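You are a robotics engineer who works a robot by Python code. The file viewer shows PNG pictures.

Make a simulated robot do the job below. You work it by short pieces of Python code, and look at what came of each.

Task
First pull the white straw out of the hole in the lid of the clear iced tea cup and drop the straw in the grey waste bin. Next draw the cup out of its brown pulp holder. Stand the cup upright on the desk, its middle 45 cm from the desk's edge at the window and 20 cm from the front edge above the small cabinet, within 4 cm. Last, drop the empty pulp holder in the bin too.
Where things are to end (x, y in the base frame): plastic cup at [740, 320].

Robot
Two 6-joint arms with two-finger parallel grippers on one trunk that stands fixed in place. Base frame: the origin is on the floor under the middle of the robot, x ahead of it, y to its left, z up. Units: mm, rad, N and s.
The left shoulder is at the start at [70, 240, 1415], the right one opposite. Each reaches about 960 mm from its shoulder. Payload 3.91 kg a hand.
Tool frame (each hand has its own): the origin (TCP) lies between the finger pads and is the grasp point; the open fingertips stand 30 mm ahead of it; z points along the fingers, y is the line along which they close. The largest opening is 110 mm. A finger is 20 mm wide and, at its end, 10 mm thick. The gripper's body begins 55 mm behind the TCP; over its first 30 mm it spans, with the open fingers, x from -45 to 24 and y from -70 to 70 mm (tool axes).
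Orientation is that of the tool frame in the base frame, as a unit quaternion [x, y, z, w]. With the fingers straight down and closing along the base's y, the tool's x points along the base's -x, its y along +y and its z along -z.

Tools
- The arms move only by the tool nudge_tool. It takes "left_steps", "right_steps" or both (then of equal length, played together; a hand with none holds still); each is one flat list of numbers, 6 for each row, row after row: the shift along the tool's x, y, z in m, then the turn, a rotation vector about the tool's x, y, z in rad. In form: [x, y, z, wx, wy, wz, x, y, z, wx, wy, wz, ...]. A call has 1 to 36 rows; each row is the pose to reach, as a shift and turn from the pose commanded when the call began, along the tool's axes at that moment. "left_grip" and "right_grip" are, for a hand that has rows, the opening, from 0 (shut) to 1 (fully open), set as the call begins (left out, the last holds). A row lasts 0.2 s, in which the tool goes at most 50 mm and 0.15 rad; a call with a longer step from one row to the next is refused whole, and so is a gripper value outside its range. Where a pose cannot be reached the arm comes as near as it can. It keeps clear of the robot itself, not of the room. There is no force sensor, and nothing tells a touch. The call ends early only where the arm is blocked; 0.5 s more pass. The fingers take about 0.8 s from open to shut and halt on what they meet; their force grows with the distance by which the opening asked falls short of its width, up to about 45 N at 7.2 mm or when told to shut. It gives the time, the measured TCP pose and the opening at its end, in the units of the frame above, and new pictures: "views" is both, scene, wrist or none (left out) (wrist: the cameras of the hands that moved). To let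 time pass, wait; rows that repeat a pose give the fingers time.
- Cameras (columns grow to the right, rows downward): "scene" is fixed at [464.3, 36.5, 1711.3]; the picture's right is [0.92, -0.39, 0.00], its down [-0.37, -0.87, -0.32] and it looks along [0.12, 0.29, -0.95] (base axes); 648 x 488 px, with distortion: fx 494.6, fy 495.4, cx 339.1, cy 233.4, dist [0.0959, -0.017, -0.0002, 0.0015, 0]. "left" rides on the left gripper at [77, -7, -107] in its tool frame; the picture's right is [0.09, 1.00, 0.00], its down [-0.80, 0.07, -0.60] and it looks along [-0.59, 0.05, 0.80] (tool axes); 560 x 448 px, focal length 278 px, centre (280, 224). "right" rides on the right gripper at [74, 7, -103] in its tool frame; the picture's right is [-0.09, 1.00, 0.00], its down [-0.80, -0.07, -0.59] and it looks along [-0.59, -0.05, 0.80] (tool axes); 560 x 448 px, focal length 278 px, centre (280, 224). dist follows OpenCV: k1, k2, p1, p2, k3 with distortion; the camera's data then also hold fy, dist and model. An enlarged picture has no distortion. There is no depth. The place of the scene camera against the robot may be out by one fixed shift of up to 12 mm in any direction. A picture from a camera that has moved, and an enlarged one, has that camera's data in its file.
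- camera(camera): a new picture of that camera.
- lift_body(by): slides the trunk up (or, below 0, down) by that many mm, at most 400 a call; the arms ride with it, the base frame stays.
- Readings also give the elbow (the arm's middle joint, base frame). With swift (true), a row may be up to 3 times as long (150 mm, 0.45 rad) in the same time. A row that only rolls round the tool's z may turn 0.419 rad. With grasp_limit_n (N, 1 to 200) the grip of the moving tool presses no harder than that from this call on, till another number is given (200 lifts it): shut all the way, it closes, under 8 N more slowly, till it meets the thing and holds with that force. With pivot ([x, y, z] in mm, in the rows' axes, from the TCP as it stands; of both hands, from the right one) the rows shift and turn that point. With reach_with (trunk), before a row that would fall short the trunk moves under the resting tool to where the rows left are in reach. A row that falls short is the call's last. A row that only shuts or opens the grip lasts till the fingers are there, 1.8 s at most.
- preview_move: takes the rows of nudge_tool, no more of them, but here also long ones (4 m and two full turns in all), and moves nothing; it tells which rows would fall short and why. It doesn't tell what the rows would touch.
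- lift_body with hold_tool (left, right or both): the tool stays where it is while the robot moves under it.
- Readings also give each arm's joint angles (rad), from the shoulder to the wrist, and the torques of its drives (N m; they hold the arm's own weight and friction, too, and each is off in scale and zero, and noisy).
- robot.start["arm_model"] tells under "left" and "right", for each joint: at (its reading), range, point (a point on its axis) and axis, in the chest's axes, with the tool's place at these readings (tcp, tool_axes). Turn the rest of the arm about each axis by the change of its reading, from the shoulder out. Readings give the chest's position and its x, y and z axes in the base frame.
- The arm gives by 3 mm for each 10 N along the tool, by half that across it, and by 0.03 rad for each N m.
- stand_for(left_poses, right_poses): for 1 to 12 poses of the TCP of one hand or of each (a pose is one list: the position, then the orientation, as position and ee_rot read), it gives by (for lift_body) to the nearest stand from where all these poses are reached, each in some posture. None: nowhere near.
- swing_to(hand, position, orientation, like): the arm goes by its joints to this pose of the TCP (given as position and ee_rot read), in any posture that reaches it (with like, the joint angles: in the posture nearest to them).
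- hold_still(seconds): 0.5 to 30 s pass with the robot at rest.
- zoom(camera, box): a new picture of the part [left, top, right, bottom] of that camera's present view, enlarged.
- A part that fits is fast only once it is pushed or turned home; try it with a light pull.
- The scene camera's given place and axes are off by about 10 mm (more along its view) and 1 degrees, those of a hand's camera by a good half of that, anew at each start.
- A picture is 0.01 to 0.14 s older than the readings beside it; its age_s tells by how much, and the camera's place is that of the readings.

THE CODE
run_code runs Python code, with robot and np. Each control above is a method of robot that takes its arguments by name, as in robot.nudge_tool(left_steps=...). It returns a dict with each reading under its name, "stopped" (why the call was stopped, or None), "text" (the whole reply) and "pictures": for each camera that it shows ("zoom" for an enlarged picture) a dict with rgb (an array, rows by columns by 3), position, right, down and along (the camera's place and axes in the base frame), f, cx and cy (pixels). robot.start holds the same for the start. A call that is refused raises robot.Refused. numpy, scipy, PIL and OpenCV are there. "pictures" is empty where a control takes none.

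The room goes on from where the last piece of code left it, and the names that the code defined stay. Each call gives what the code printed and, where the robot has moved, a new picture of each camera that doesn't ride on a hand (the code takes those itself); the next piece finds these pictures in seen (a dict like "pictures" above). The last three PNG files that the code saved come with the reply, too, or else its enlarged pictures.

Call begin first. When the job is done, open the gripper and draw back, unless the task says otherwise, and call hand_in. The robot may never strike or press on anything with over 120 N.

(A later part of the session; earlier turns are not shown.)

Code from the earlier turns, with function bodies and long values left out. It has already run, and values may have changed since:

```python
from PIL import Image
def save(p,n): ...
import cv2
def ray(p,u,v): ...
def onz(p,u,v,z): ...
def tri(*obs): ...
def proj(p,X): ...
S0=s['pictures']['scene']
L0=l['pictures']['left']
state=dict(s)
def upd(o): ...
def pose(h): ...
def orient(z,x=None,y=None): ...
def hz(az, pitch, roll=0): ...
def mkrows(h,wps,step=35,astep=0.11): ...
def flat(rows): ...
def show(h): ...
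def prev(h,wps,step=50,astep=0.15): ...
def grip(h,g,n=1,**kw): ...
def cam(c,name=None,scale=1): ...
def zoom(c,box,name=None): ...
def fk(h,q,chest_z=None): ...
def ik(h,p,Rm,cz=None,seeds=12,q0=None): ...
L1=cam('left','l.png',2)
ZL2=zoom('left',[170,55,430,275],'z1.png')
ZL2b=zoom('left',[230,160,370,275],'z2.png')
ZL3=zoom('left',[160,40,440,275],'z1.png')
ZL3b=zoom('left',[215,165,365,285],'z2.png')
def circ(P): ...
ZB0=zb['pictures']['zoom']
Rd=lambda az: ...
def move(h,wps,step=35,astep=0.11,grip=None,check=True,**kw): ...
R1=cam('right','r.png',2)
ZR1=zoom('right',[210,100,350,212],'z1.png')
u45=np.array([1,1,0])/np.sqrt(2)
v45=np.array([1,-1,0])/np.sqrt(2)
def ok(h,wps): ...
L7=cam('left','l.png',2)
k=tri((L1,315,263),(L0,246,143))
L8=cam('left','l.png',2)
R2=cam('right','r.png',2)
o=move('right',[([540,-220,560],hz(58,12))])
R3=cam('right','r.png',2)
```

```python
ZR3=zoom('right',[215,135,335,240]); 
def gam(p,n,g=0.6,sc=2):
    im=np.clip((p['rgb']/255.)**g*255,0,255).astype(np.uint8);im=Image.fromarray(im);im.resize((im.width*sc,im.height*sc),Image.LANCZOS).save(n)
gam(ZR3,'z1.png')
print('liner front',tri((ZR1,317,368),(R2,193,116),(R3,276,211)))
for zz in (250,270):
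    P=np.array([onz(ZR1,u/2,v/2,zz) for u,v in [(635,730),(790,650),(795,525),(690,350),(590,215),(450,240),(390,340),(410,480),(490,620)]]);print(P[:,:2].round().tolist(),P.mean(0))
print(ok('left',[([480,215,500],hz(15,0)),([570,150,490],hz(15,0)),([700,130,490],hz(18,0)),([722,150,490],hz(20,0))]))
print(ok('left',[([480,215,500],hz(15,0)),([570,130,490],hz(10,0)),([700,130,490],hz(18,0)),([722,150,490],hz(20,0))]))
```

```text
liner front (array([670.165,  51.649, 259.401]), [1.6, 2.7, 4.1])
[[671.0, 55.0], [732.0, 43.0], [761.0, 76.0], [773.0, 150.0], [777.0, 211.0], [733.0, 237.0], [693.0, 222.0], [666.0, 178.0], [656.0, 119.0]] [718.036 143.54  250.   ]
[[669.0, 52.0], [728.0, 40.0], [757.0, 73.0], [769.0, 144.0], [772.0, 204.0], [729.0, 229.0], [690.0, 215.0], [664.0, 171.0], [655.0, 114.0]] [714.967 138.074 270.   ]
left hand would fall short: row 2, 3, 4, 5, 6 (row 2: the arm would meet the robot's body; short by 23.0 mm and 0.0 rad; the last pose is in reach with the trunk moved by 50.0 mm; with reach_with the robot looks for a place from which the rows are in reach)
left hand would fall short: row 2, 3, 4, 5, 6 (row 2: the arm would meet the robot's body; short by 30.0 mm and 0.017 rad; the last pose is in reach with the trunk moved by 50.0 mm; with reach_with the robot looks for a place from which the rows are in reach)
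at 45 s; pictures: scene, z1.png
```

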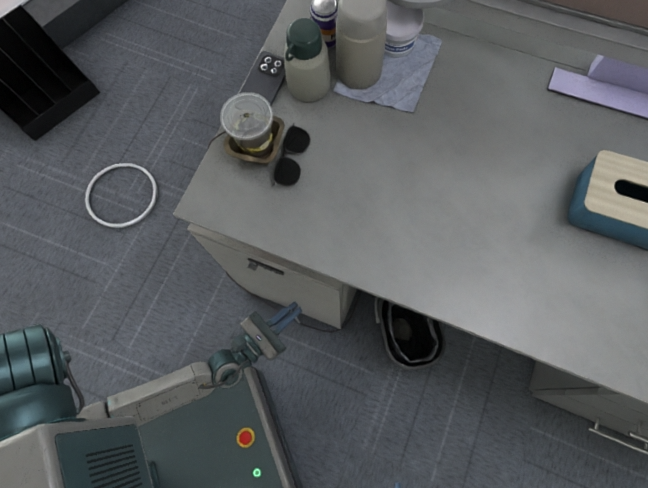

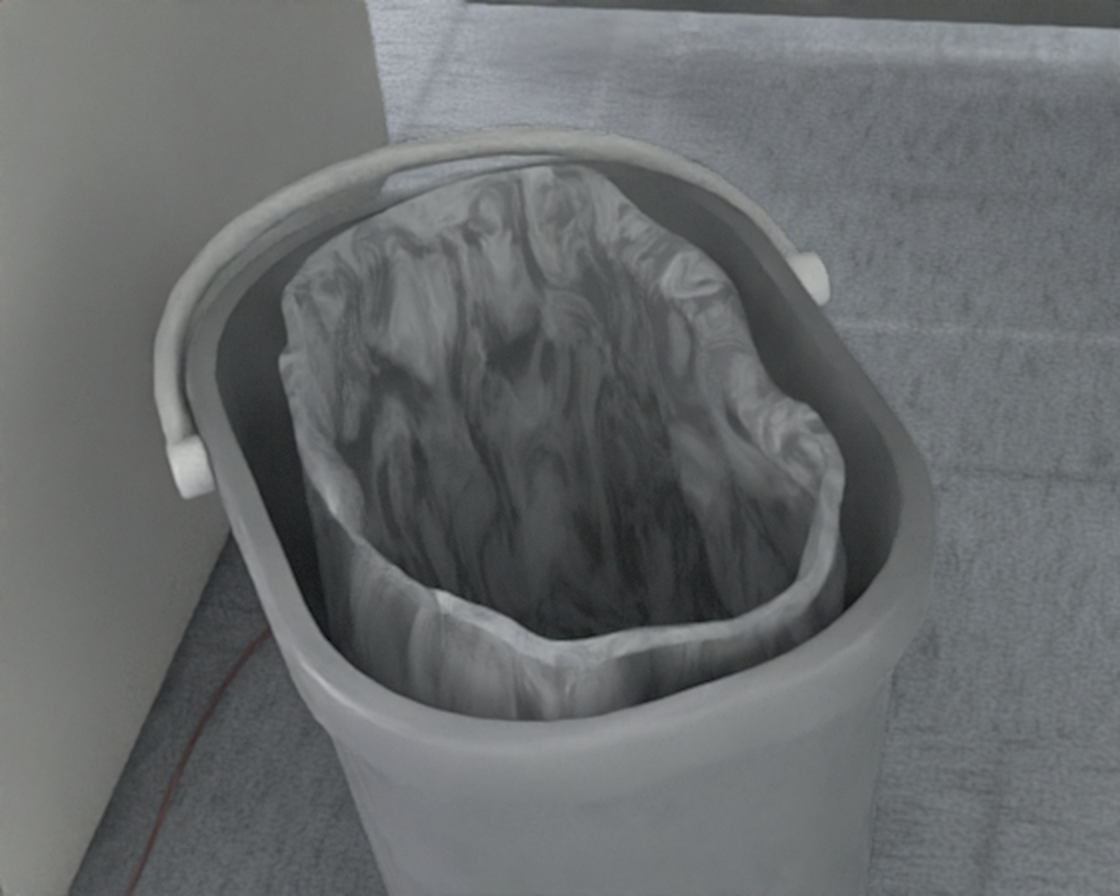

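```python
o=move('left',[([440,245,480],hz(16,0))])
o=upd(robot.lift_body(by=70,hold_tool='left'));show('left');show('right');print(o['stopped'],state['chest position'])
for az in (15,10):
    wp=[([490,205,475],hz(az,0)),([570,150,475],hz(az,0)),([712,128,475],hz(az+3,0))]
    print(az,ok('left',wp))
    for p_,Rm in wp:
        so=ik('left',np.array(p_),Rm,seeds=1);print(so,[np.round(fk('left',q)[2][3:6:2]).tolist() for q in so])
```

```text
left pos [437.2, 245.9, 480.2] gap 6.2 q [-0.422, -0.115, 0.0, 1.656, -2.56, -0.431, -0.646] elbow [-77.8, 196.0, 617.5] t 45.7
left pos [437.0, 246.0, 478.9] gap 6.2 q [-0.344, -0.094, 0.0, 1.401, -2.686, -0.588, -0.478] elbow [-48.3, 199.2, 672.0] t 47.4
right pos [540.2, -218.9, 629.6] gap 110.0 q [-0.024, 0.339, 0.0, 1.632, 1.637, -1.014, 1.745] elbow [81.3, -374.2, 677.6] t 47.4
None [1.9, -0.8, 1064.3]
15 left hand would fall short: row 2, 3, 4 (row 2: the arm would meet the robot's body; short by 9.0 mm and 0.0 rad; another posture of the arm reaches the last pose; with reach_with the robot looks for a place from which the rows are in reach)
[array([-0.218, -0.156,  0.   ,  1.281, -2.724, -0.584, -0.509])] [[[1.0, 174.0, 666.0], [306.0, 156.0, 475.0]]]
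[array([-0.013, -0.231,  0.   ,  1.063, -2.702, -0.626, -0.601])] [[[84.0, 144.0, 666.0], [386.0, 101.0, 475.0]]]
[array([ 0.543, -0.224,  0.   ,  0.253, -2.601, -0.924, -0.554])] [[[292.0, 147.0, 734.0], [531.0, 69.0, 475.0]]]
10 every row is in reach
[array([-0.228, -0.127,  0.   ,  1.296, -2.856, -0.538, -0.369])] [[[-3.0, 186.0, 665.0], [303.0, 172.0, 475.0]]]
[array([-0.027, -0.206,  0.   ,  1.089, -2.829, -0.565, -0.473])] [[[78.0, 154.0, 664.0], [383.0, 117.0, 475.0]]]
[array([ 0.471, -0.206,  0.   ,  0.395, -2.696, -0.806, -0.51 ])] [[[269.0, 154.0, 717.0], [527.0, 85.0, 475.0]]]
at 47 s; pictures: scene
```

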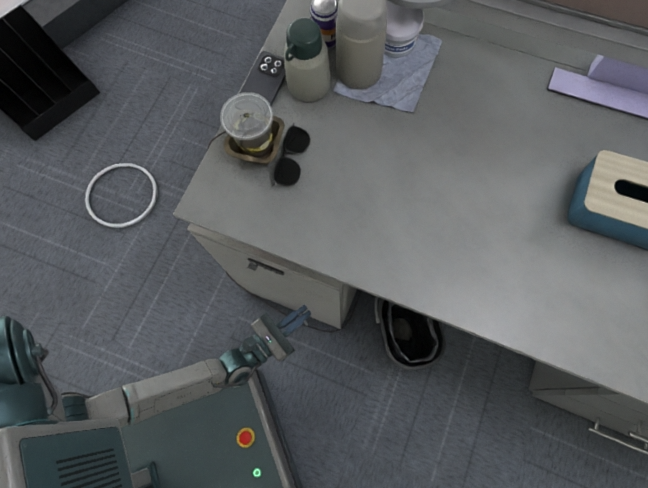

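```python
o=move('left',[([490,205,478],hz(10,0)),([570,150,478],hz(10,0))],step=25)
R4=cam('right');gam(R4,'r0.png',0.7,1)
o=move('left',[([708,128,478],hz(13,0))],step=25)
R4=cam('right');gam(R4,'r.png',0.7)
ZS=zoom('scene',[330,250,480,390],'z1.png')
```

```text
left pos [570.9, 152.1, 477.4] gap 6.2 q [-0.038, -0.208, 0.0, 1.121, -2.824, -0.545, -0.482] elbow [74.8, 156.0, 667.1] t 49.4
left pos [687.2, 129.6, 479.9] gap 6.2 q [0.323, -0.215, 0.0, 0.654, -2.7, -0.7, -0.562] elbow [216.0, 152.6, 689.5] t 51.1
at 51 s; pictures: scene, r0.png, r.png, z1.png
```

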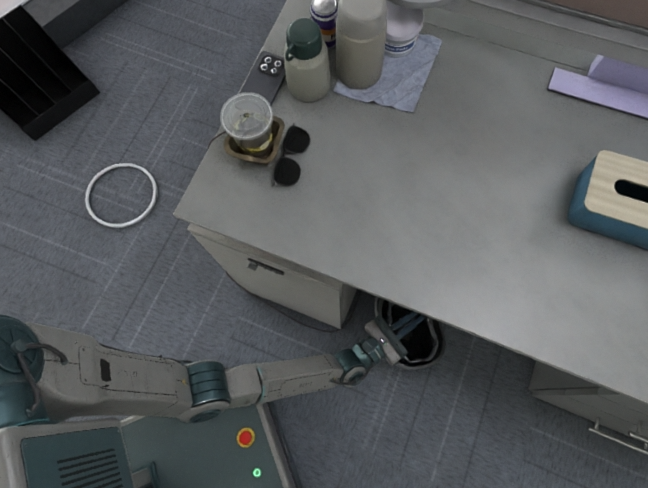

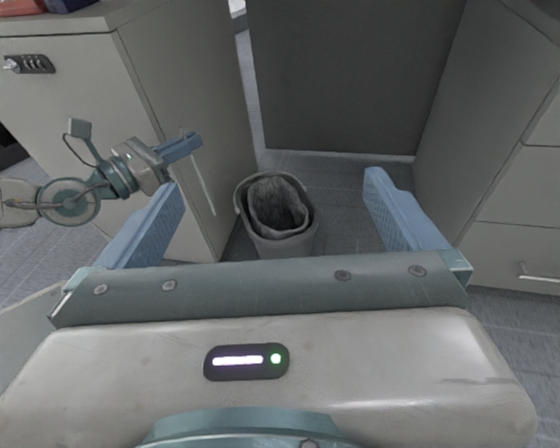

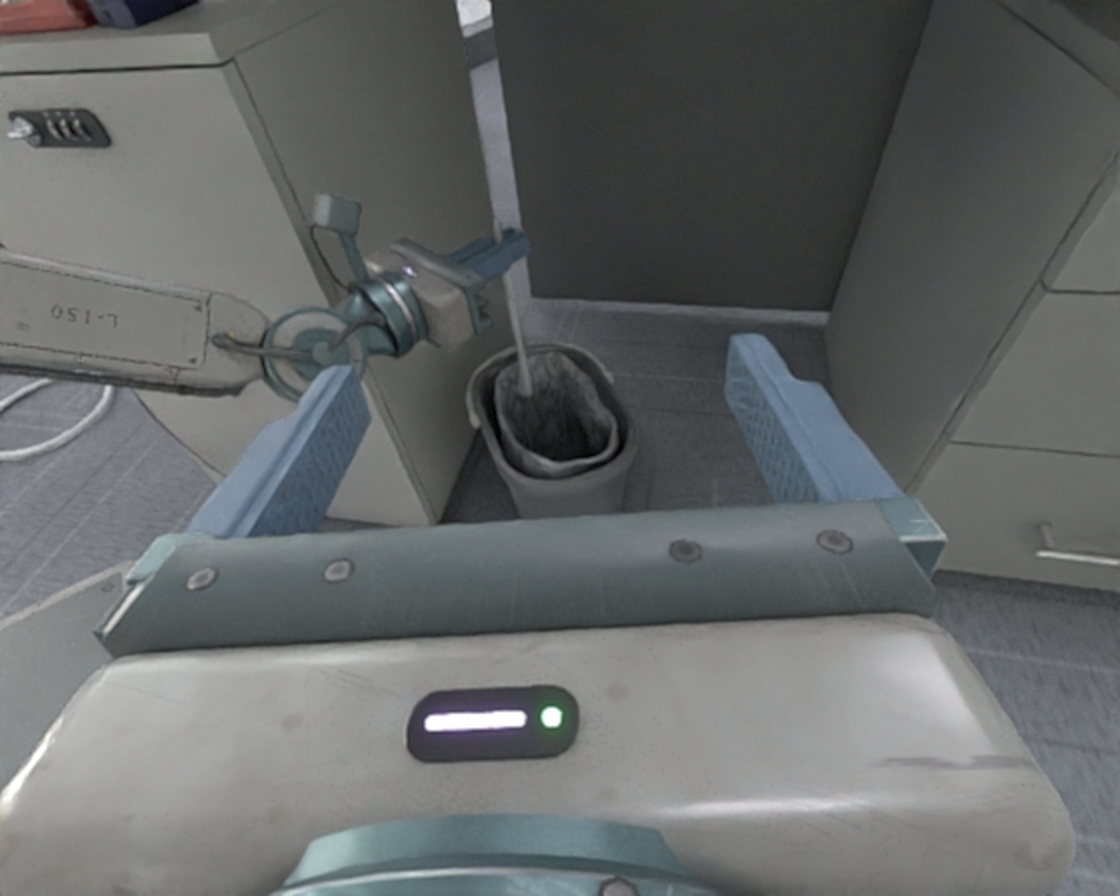

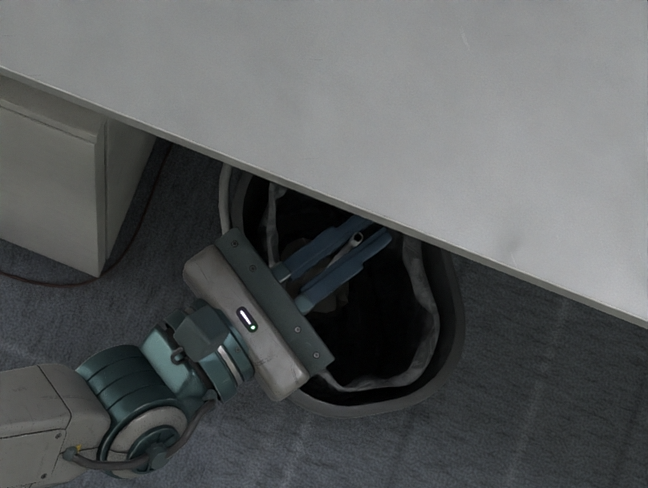

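```python
print(o['text'][:600])
o=upd(robot.hold_still(seconds=0.5));show('left')
o=upd(robot.lift_body(by=-70,hold_tool='left'));show('left')
o=move('left',[([716,130,470],hz(13,0))],step=15)
R4=cam('right');gam(R4,'r.png',0.7)
p,Rm=pose('left');print(proj(R4,[p,p-[0,0,178],[p[0],p[1],260]])*2)
```

```text
t: 51.1
left_position: [687.2, 129.6, 479.9]
left_ee_rot: [0.701, 0.075, 0.705, -0.077]
left_finger_gap: 6.2
left_joint angles: [0.323, -0.215, 0.0, 0.654, -2.7, -0.7, -0.562]
left_joint torques: [18.2, -3.99, 0.04, 9.36, -0.4, -0.9, -0.23]
left_elbow: [216.0, 152.6, 689.5]
left hand out of reach, approached as far as the arm can: row 6 (row 6: the arm would meet the robot's body; short by 20.0 mm and 0.0 rad)
right_position: [540.0, -219.0, 629.9]
right_ee_rot: [0.68, 0.378, 0.55, -0.305]
right_finger_gap: 110.0
right_joint angles: [-0.026, 0.339, 0.0, 1.637, 1.637, -1.014, 1.745]
right_joint
left pos [687.3, 129.5, 479.6] gap 6.2 q [0.323, -0.215, 0.0, 0.656, -2.7, -0.698, -0.562] elbow [216.0, 152.6, 689.5] t 51.6
left pos [686.9, 129.6, 479.9] gap 6.2 q [0.298, -0.22, 0.0, 0.721, -2.683, -0.661, -0.59] elbow [208.1, 150.1, 679.5] t 52.3
left pos [717.5, 129.3, 468.8] gap 6.2 q [0.447, -0.208, 0.0, 0.463, -2.688, -0.766, -0.529] elbow [262.7, 155.6, 703.3] t 53.4
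[[530.283 236.119]
 [550.022 383.857]
 [552.624 403.328]]
at 53 s; pictures: scene, r.png
```

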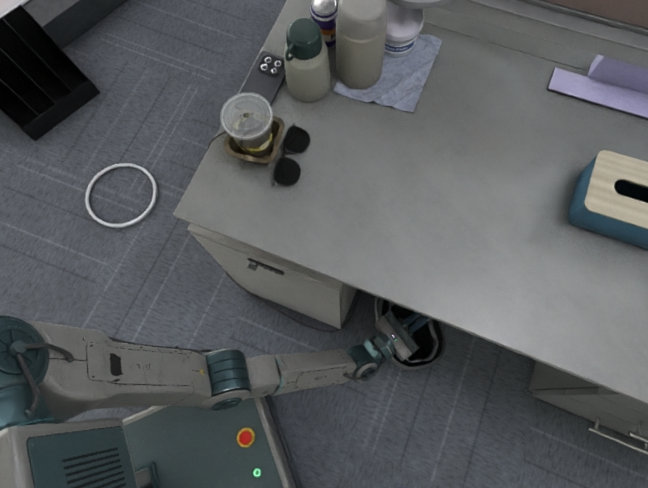

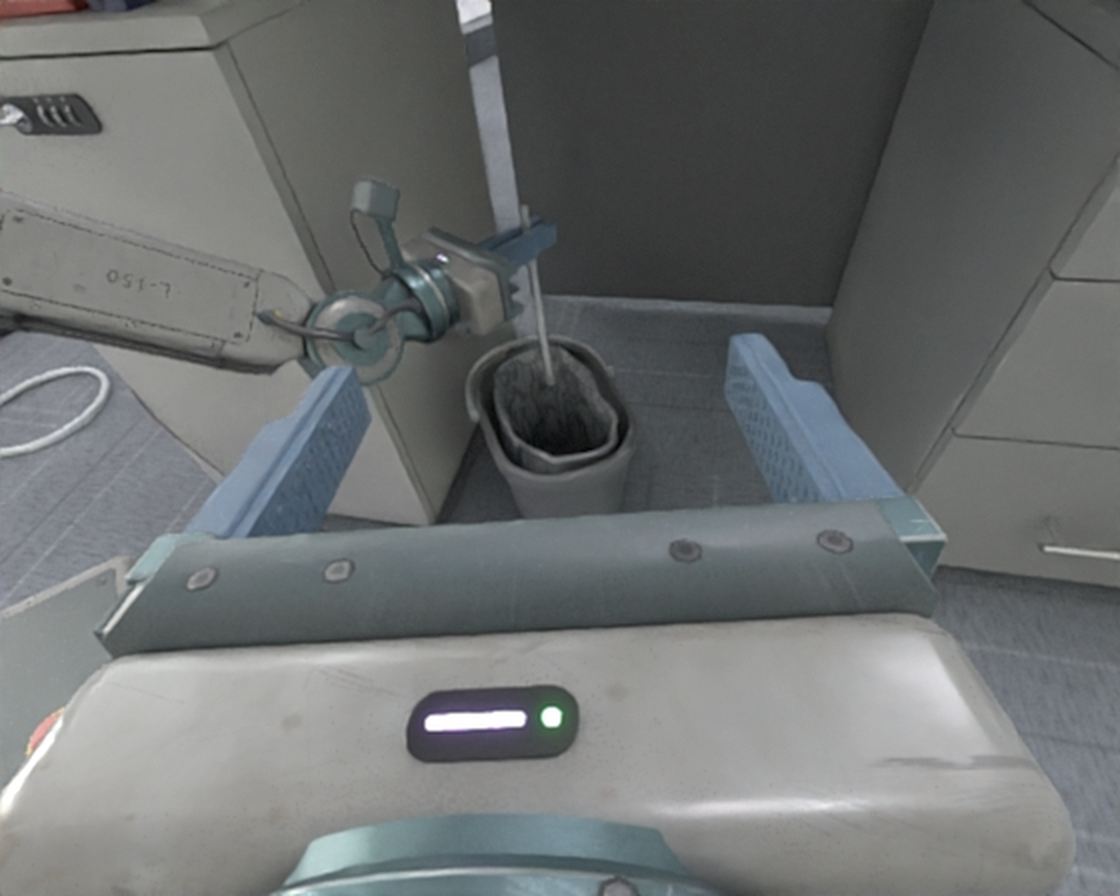

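```python
o=upd(robot.lift_body(by=-110));show('left');print(o['stopped'])
R4=cam('right');gam(R4,'r.png',0.7)
```

```text
left pos [717.9, 129.3, 360.4] gap 6.2 q [0.449, -0.208, 0.0, 0.461, -2.686, -0.766, -0.531] elbow [265.0, 155.9, 595.1] t 55.3
None
at 55 s; pictures: scene, r.png
```

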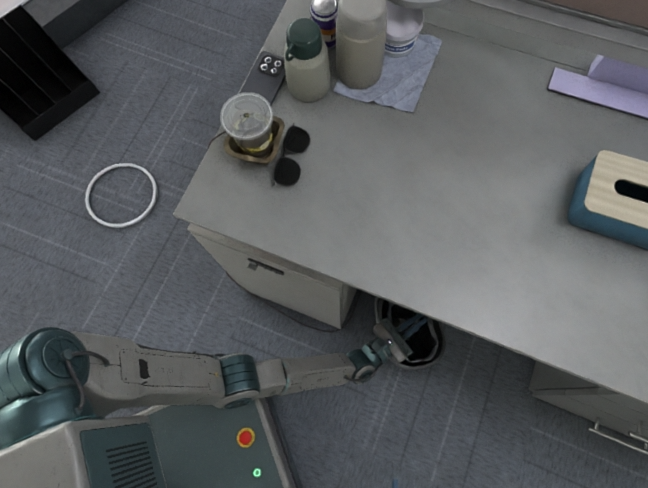

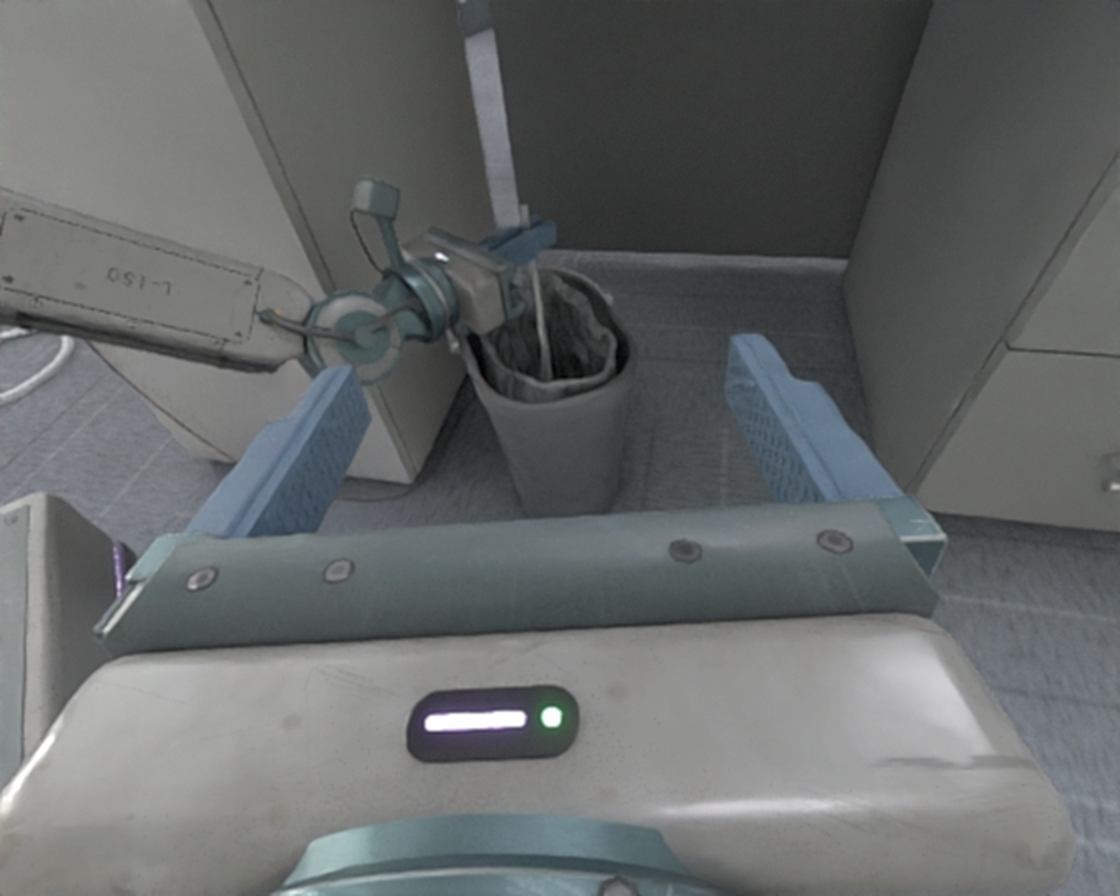

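```python
grip('left',0.35)
upd(robot.hold_still(seconds=1.0))
o=upd(robot.lift_body(by=120));show('left')
o=move('left',[([570,152,478],hz(10,0)),([490,205,478],hz(10,0))],step=25)
print(o['text'][:500])
gam(zoom('right',[200,140,350,260]),'r.png',0.6,1)
gam(zoom('scene',[360,280,460,375]),'z1.png',0.6,1)
```

```text
left pos [716.8, 129.8, 359.1] gap 38.1 q [0.449, -0.208, 0.0, 0.461, -2.686, -0.766, -0.531] elbow [265.0, 155.9, 595.1] t 56.1
left pos [717.2, 129.9, 479.2] gap 38.1 q [0.452, -0.208, 0.0, 0.452, -2.686, -0.771, -0.527] elbow [262.4, 156.0, 712.5] t 59.5
left pos [488.9, 203.0, 477.9] gap 38.1 q [-0.236, -0.136, 0.0, 1.309, -2.854, -0.545, -0.386] elbow [-4.1, 184.4, 665.4] t 61.9
t: 61.9
left_position: [488.9, 203.0, 477.9]
left_ee_rot: [0.702, 0.063, 0.706, -0.066]
left_finger_gap: 38.1
left_joint angles: [-0.236, -0.136, 0.0, 1.309, -2.854, -0.545, -0.386]
left_joint torques: [3.56, -1.52, -0.18, 9.84, -0.33, -1.23, -0.1]
left_elbow: [-4.1, 184.4, 665.4]
right_position: [540.0, -217.0, 628.9]
right_ee_rot: [0.68, 0.378, 0.549, -0.305]
right_finger_gap: 110.0
right_joint angles: [-0.024, 0.337, 0.0, 1.632, 1.635, -1.014, 1.744]
right_joint torques: [10.27, 6.69, -1.12,
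at 62 s; pictures: scene, r.png, z1.png
```

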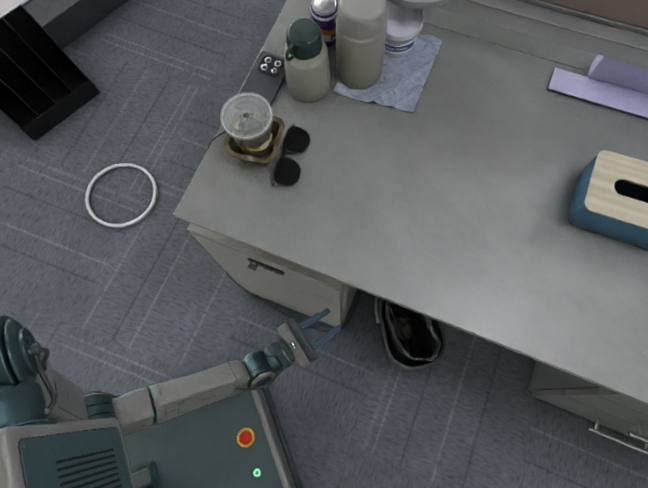

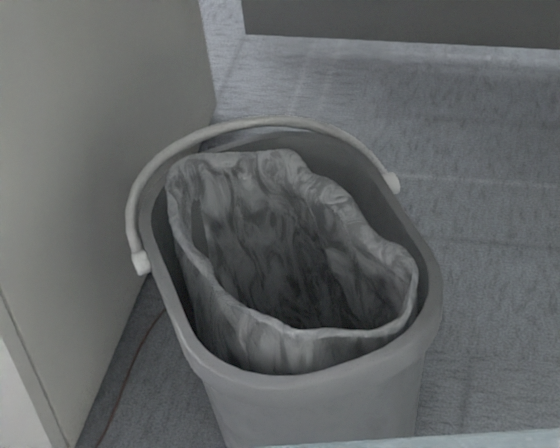

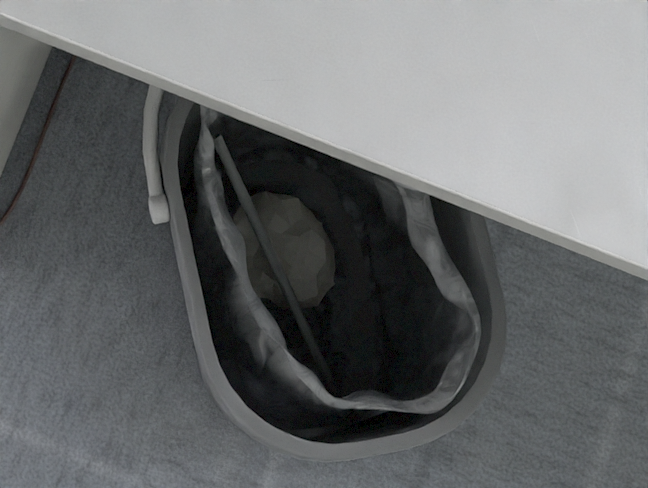

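```python
o=move('left',[([415,250,490],hz(16,0))],step=25)
o=upd(robot.lift_body(by=350));show('left');show('right');print(o['stopped'],state['chest position'])
for az,pi,p_ in [(45,0,[494,575,835]),(45,10,[494,575,835]),(45,15,[494,575,835]),(30,10,[494,575,835]),(45,10,[740,320,835]),(30,10,[740,320,835]),(20,10,[740,320,835])]:
  for cz in (1415,1300):
    so=ik('left',np.array(p_),hz(az,pi),cz,seeds=4);print(az,pi,p_,cz,so[:1],[np.round(fk('left',q,cz)[2][3:6:2]).tolist() for q in so[:1]])
```

```text
left pos [417.3, 249.0, 489.7] gap 38.1 q [-0.407, -0.089, 0.0, 1.475, -2.693, -0.571, -0.464] elbow [-70.6, 204.1, 683.4] t 63.3
left pos [417.1, 249.6, 839.4] gap 38.1 q [-0.407, -0.089, 0.0, 1.475, -2.693, -0.572, -0.464] elbow [-73.6, 205.8, 1034.8] t 68.2
right pos [540.1, -218.5, 977.5] gap 110.0 q [-0.026, 0.337, 0.0, 1.632, 1.637, -1.014, 1.742] elbow [80.0, -376.4, 1027.3] t 68.2
None [1.4, -0.5, 1414.0]
45 0 [494, 575, 835] 1415 [array([-0.065,  0.345,  0.   ,  1.081, -1.798, -0.773, -0.777])] [[[63.0, 377.0, 1030.0], [360.0, 441.0, 835.0]]]
45 0 [494, 575, 835] 1300 [array([-0.201,  0.468,  0.   ,  1.522, -1.343, -0.792, -1.225])] [[[15.0, 423.0, 939.0], [360.0, 441.0, 835.0]]]
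45 10 [494, 575, 835] 1415 [array([-0.109,  0.378,  0.   ,  1.219, -1.437, -0.663, -1.087])] [[[47.0, 390.0, 1036.0], [362.0, 443.0, 868.0]]]
45 10 [494, 575, 835] 1300 [array([-0.219,  0.516,  0.   ,  1.616, -0.987, -0.794, -1.491])] [[[10.0, 441.0, 949.0], [362.0, 443.0, 868.0]]]
45 15 [494, 575, 835] 1415 [array([-0.122,  0.397,  0.   ,  1.274, -1.229, -0.639, -1.262])] [[[42.0, 397.0, 1039.0], [364.0, 445.0, 884.0]]]
45 15 [494, 575, 835] 1300 [array([-0.222,  0.543,  0.   ,  1.654, -0.814, -0.817, -1.611])] [[[11.0, 450.0, 955.0], [364.0, 445.0, 884.0]]]
30 10 [494, 575, 835] 1415 [array([-0.166,  0.453,  0.   ,  1.216, -1.74 , -0.449, -0.776])] [[[27.0, 418.0, 1050.0], [332.0, 482.0, 868.0]]]
30 10 [494, 575, 835] 1300 [array([-0.302,  0.626,  0.   ,  1.613, -1.054, -0.542, -1.344])] [[[-11.0, 478.0, 978.0], [332.0, 482.0, 868.0]]]
45 10 [740, 320, 835] 1415 [array([ 0.713, -0.067,  0.   ,  0.134, -1.999, -0.938, -0.795])] [[[351.0, 211.0, 1120.0], [608.0, 188.0, 868.0]]]
45 10 [740, 320, 835] 1300 [array([ 0.422, -0.082,  0.   ,  1.009, -1.533, -0.819, -1.546])] [[[254.0, 205.0, 937.0], [608.0, 188.0, 868.0]]]
30 10 [740, 320, 835] 1415 [array([ 0.474, -0.017,  0.   ,  0.586, -2.062, -0.604, -0.908])] [[[273.0, 231.0, 1061.0], [578.0, 227.0, 868.0]]]
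30 10 [740, 320, 835] 1300 [array([ 0.333, -0.021,  0.   ,  1.146, -1.399, -0.534, -1.688])] [[[221.0, 230.0, 921.0], [578.0, 227.0, 868.0]]]
20 10 [740, 320, 835] 1415 [array([ 0.418,  0.024,  0.   ,  0.678, -2.252, -0.429, -0.756])] [[[253.0, 249.0, 1050.0], [564.0, 256.0, 868.0]]]
20 10 [740, 320, 835] 1300 [array([ 0.295,  0.031,  0.   ,  1.198, -1.234, -0.349, -1.833])] [[[207.0, 251.0, 915.0], [564.0, 256.0, 868.0]]]
at 68 s; pictures: scene
```

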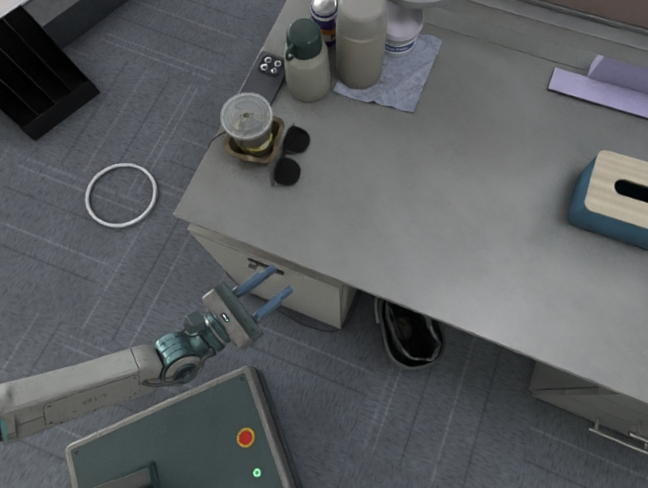

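```python
C=np.array([494,575,845.])
o=move('left',[([400,330,880],hz(28,0)),(C-140*u45+[0,0,10],hz(45,0))],step=25,grip=1.0)
o=move('left',[(C-105*u45,hz(45,0))],step=15)
L10=cam('left','l.png',2)
ZL10=zoom('left',[160,70,390,270],'z1.png')
```

```text
left pos [394.1, 475.6, 856.1] gap 110.0 q [-0.367, 0.222, 0.0, 1.475, -1.78, -0.866, -0.949] elbow [-52.8, 331.8, 1032.9] t 70.7
left pos [419.6, 501.7, 844.8] gap 110.0 q [-0.293, 0.258, 0.0, 1.379, -1.765, -0.846, -0.904] elbow [-27.6, 346.4, 1031.0] t 71.8
at 72 s; pictures: scene, l.png, z1.png
```

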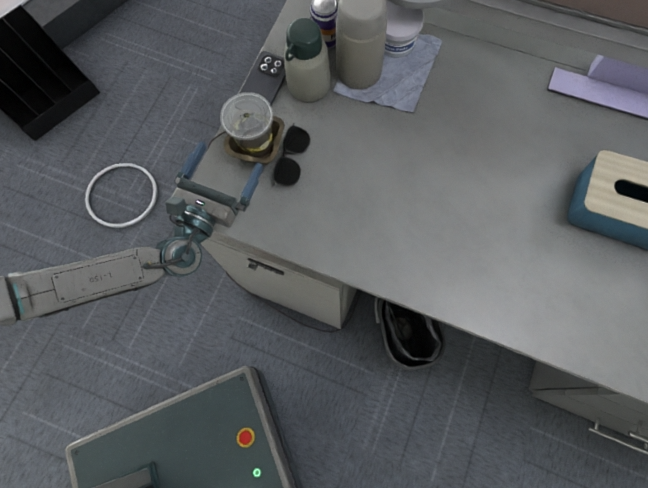

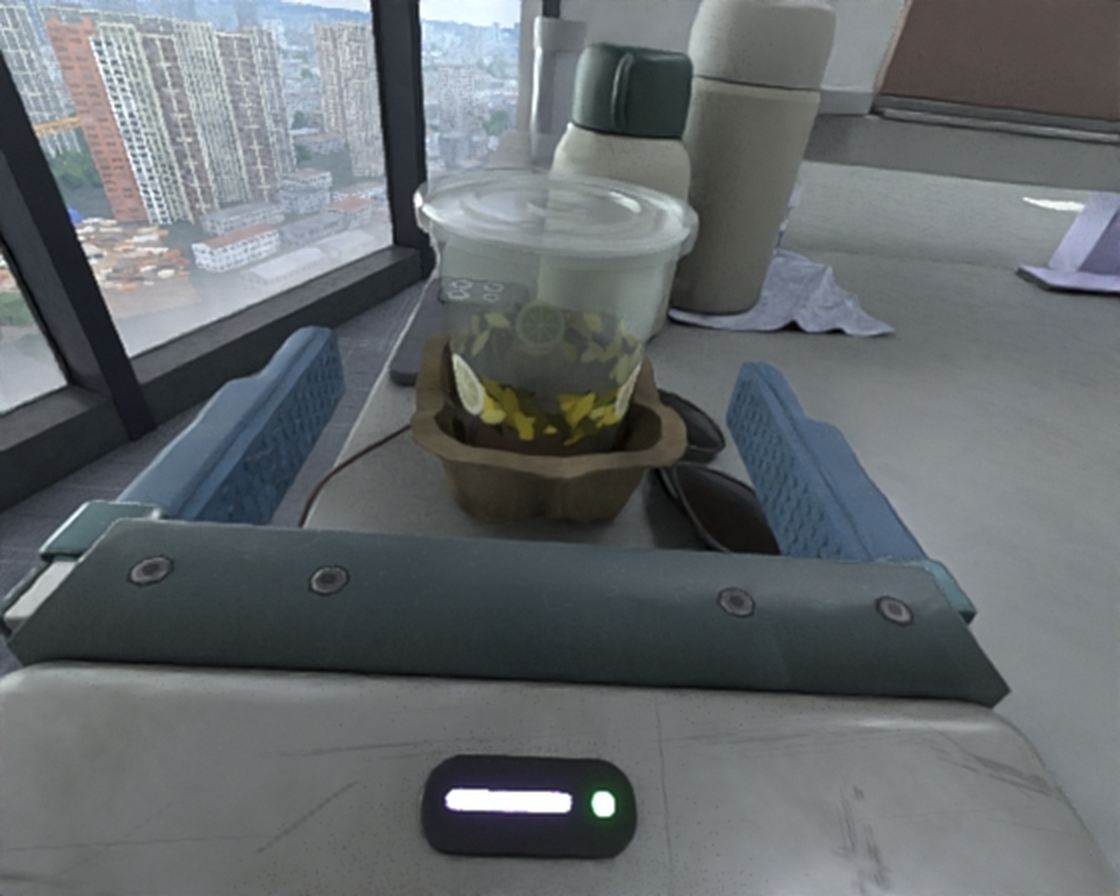

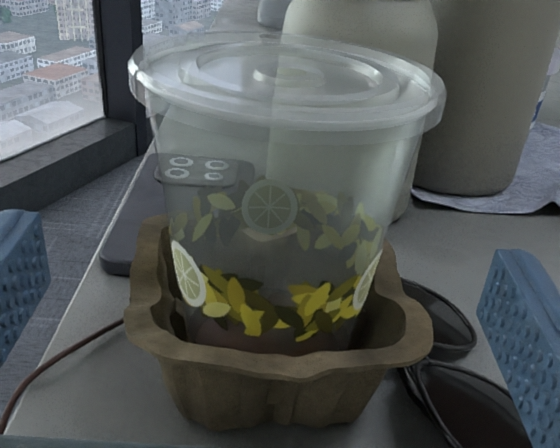

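```python
def overlay(p,curves,name,sc=2):
    im=cv2.resize(p['rgb'],None,fx=sc,fy=sc,interpolation=cv2.INTER_CUBIC).copy()
    for P,col in curves:
        uv=(proj(p,P)*sc).astype(np.int32);cv2.polylines(im,[uv],False,col,1,cv2.LINE_AA)
    Image.fromarray(im).save(name)
def ring(c,r_,z):
    t=np.linspace(0,2*np.pi,60);return np.c_[c[0]+r_*np.cos(t),c[1]+r_*np.sin(t),np.full(60,z)]
print(tri((ZL10,432,345),(ZL3b,272,311),(ZL2b,388,292)),tri((ZL10,130,335),(ZL3b,41,178),(ZL2b,85,293)))
print('lid ctr',tri((ZL10,288,74),(ZL3,247,218),(ZL2,262,215)))
c=(491,577)
overlay(ZL10,[(ring(c,51,875),(255,0,0)),(ring(c,51,868),(255,0,0)),(ring(c,43,845),(0,255,0)),(ring(c,36,797),(0,0,255))],'z1.png')
```

```text
(array([497.834, 507.615, 801.363]), [2.4, 2.8, 2.1]) (array([426.637, 573.981, 797.164]), [3.7, 6.0, 2.4])
lid ctr (array([491.409, 577.82 , 874.403]), [0.9, 1.1, 1.9])
at 72 s; pictures: z1.png
```

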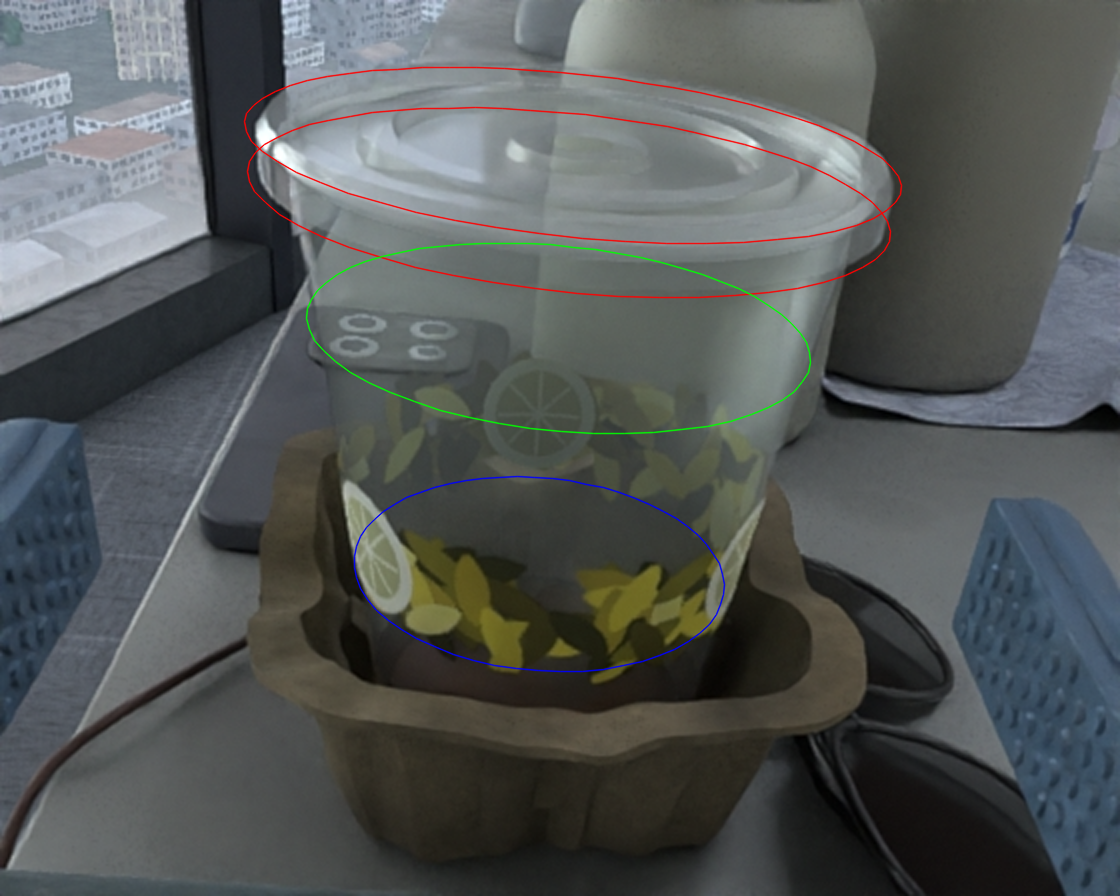

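```python
C=np.array([494.5,574.5,848.])
o=move('left',[(C-50*u45,hz(45,0))],step=15)
o=move('left',[(C-7*u45,hz(45,0))],step=10)
L11=cam('left','l.png',2)
ZS1=zoom('scene',[190,70,310,190],'z2.png')
```

```text
left pos [460.2, 539.1, 847.6] gap 110.0 q [-0.195, 0.316, 0.0, 1.283, -1.731, -0.812, -0.901] elbow [15.6, 369.4, 1028.4] t 73.1
left pos [489.6, 569.7, 849.7] gap 110.0 q [-0.117, 0.354, 0.0, 1.196, -1.714, -0.771, -0.869] elbow [44.5, 380.2, 1031.4] t 74.6
at 75 s; pictures: scene, l.png, z2.png
```

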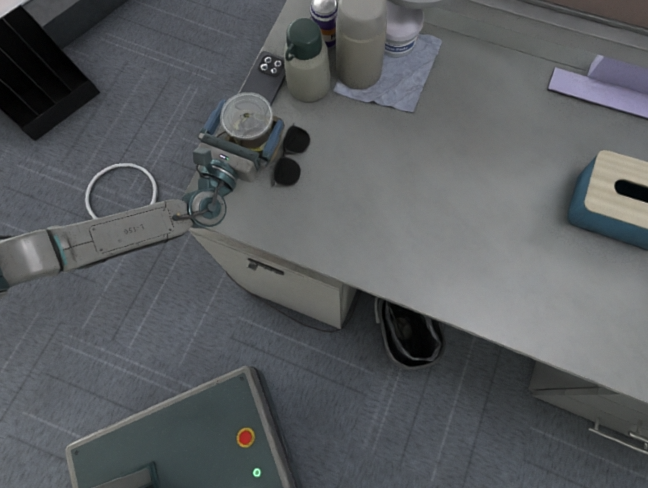

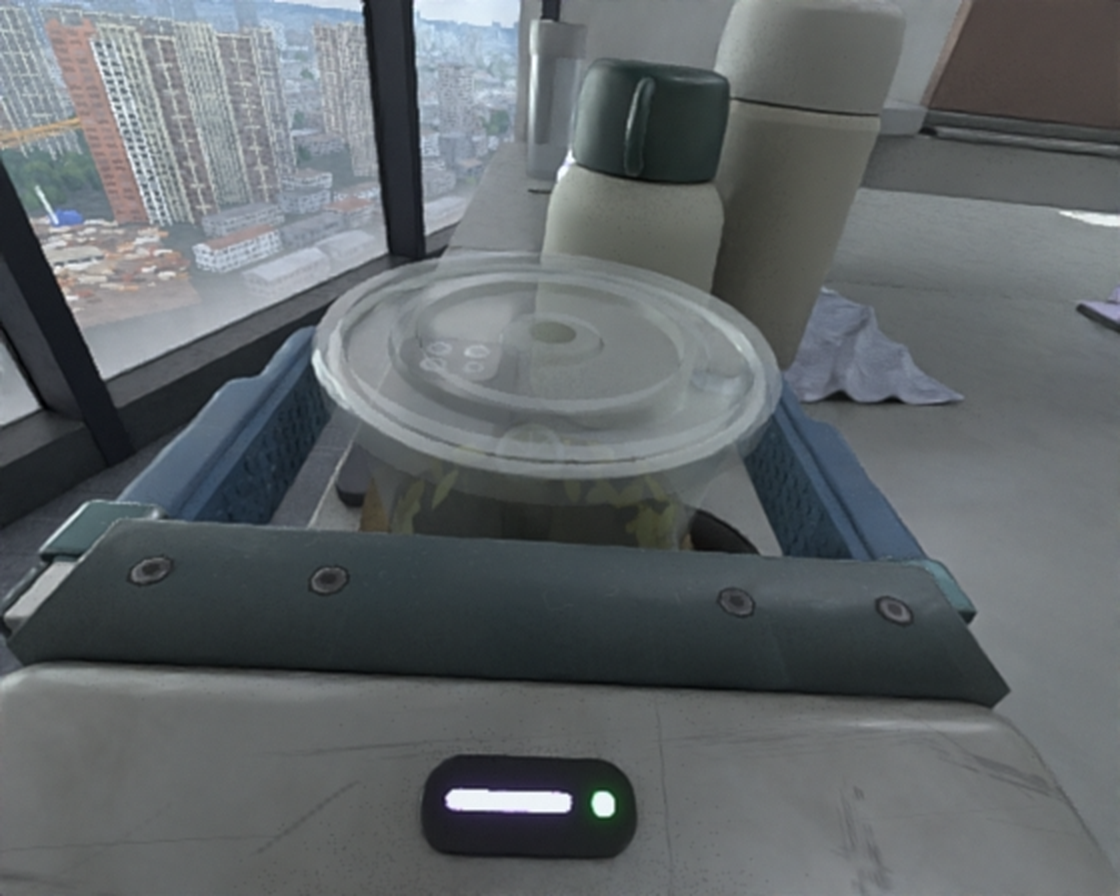

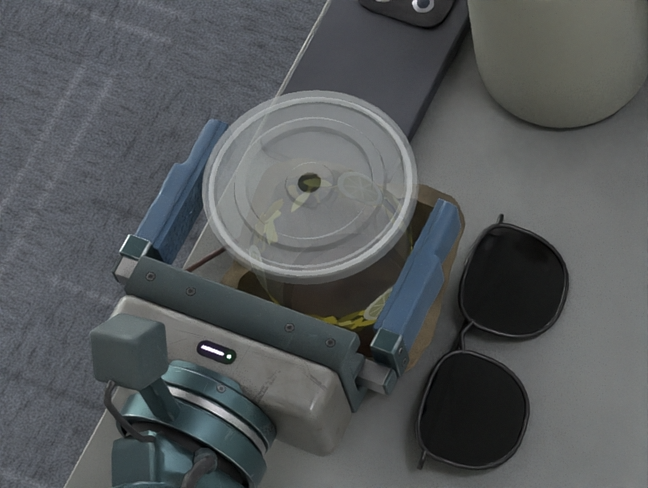

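```python
p,Rm=pose('left')
o=move('left',[(p+1.5*v45+[0,0,-1.5],hz(45,0))])
grip('left',0.0,grasp_limit_n=9)
upd(robot.hold_still(seconds=0.6)); show('left')
ZS2=zoom('scene',[190,70,310,190],'z1.png')
p,Rm=pose('left');PG=p.copy()
o=move('left',[(p+[0,0,15],Rm)],step=4)
L12=cam('left','l.png',2)
ZS3=zoom('scene',[190,70,310,190],'z2.png')
```

```text
left pos [491.6, 568.0, 847.1] gap 110.0 q [-0.11, 0.349, 0.0, 1.176, -1.738, -0.778, -0.853] elbow [47.5, 379.2, 1028.6] t 75.2
left pos [490.9, 568.4, 847.1] gap 87.0 q [-0.11, 0.349, 0.0, 1.178, -1.735, -0.777, -0.855] elbow [47.5, 379.2, 1028.6] t 77.4
left pos [490.8, 568.1, 847.1] gap 86.0 q [-0.11, 0.347, 0.0, 1.18, -1.737, -0.778, -0.855] elbow [47.5, 379.2, 1028.6] t 78.0
left pos [491.8, 568.3, 862.2] gap 86.1 q [-0.129, 0.361, 0.0, 1.243, -1.672, -0.771, -0.922] elbow [41.8, 384.4, 1032.2] t 79.2
at 79 s; pictures: scene, z1.png, l.png, z2.png
```

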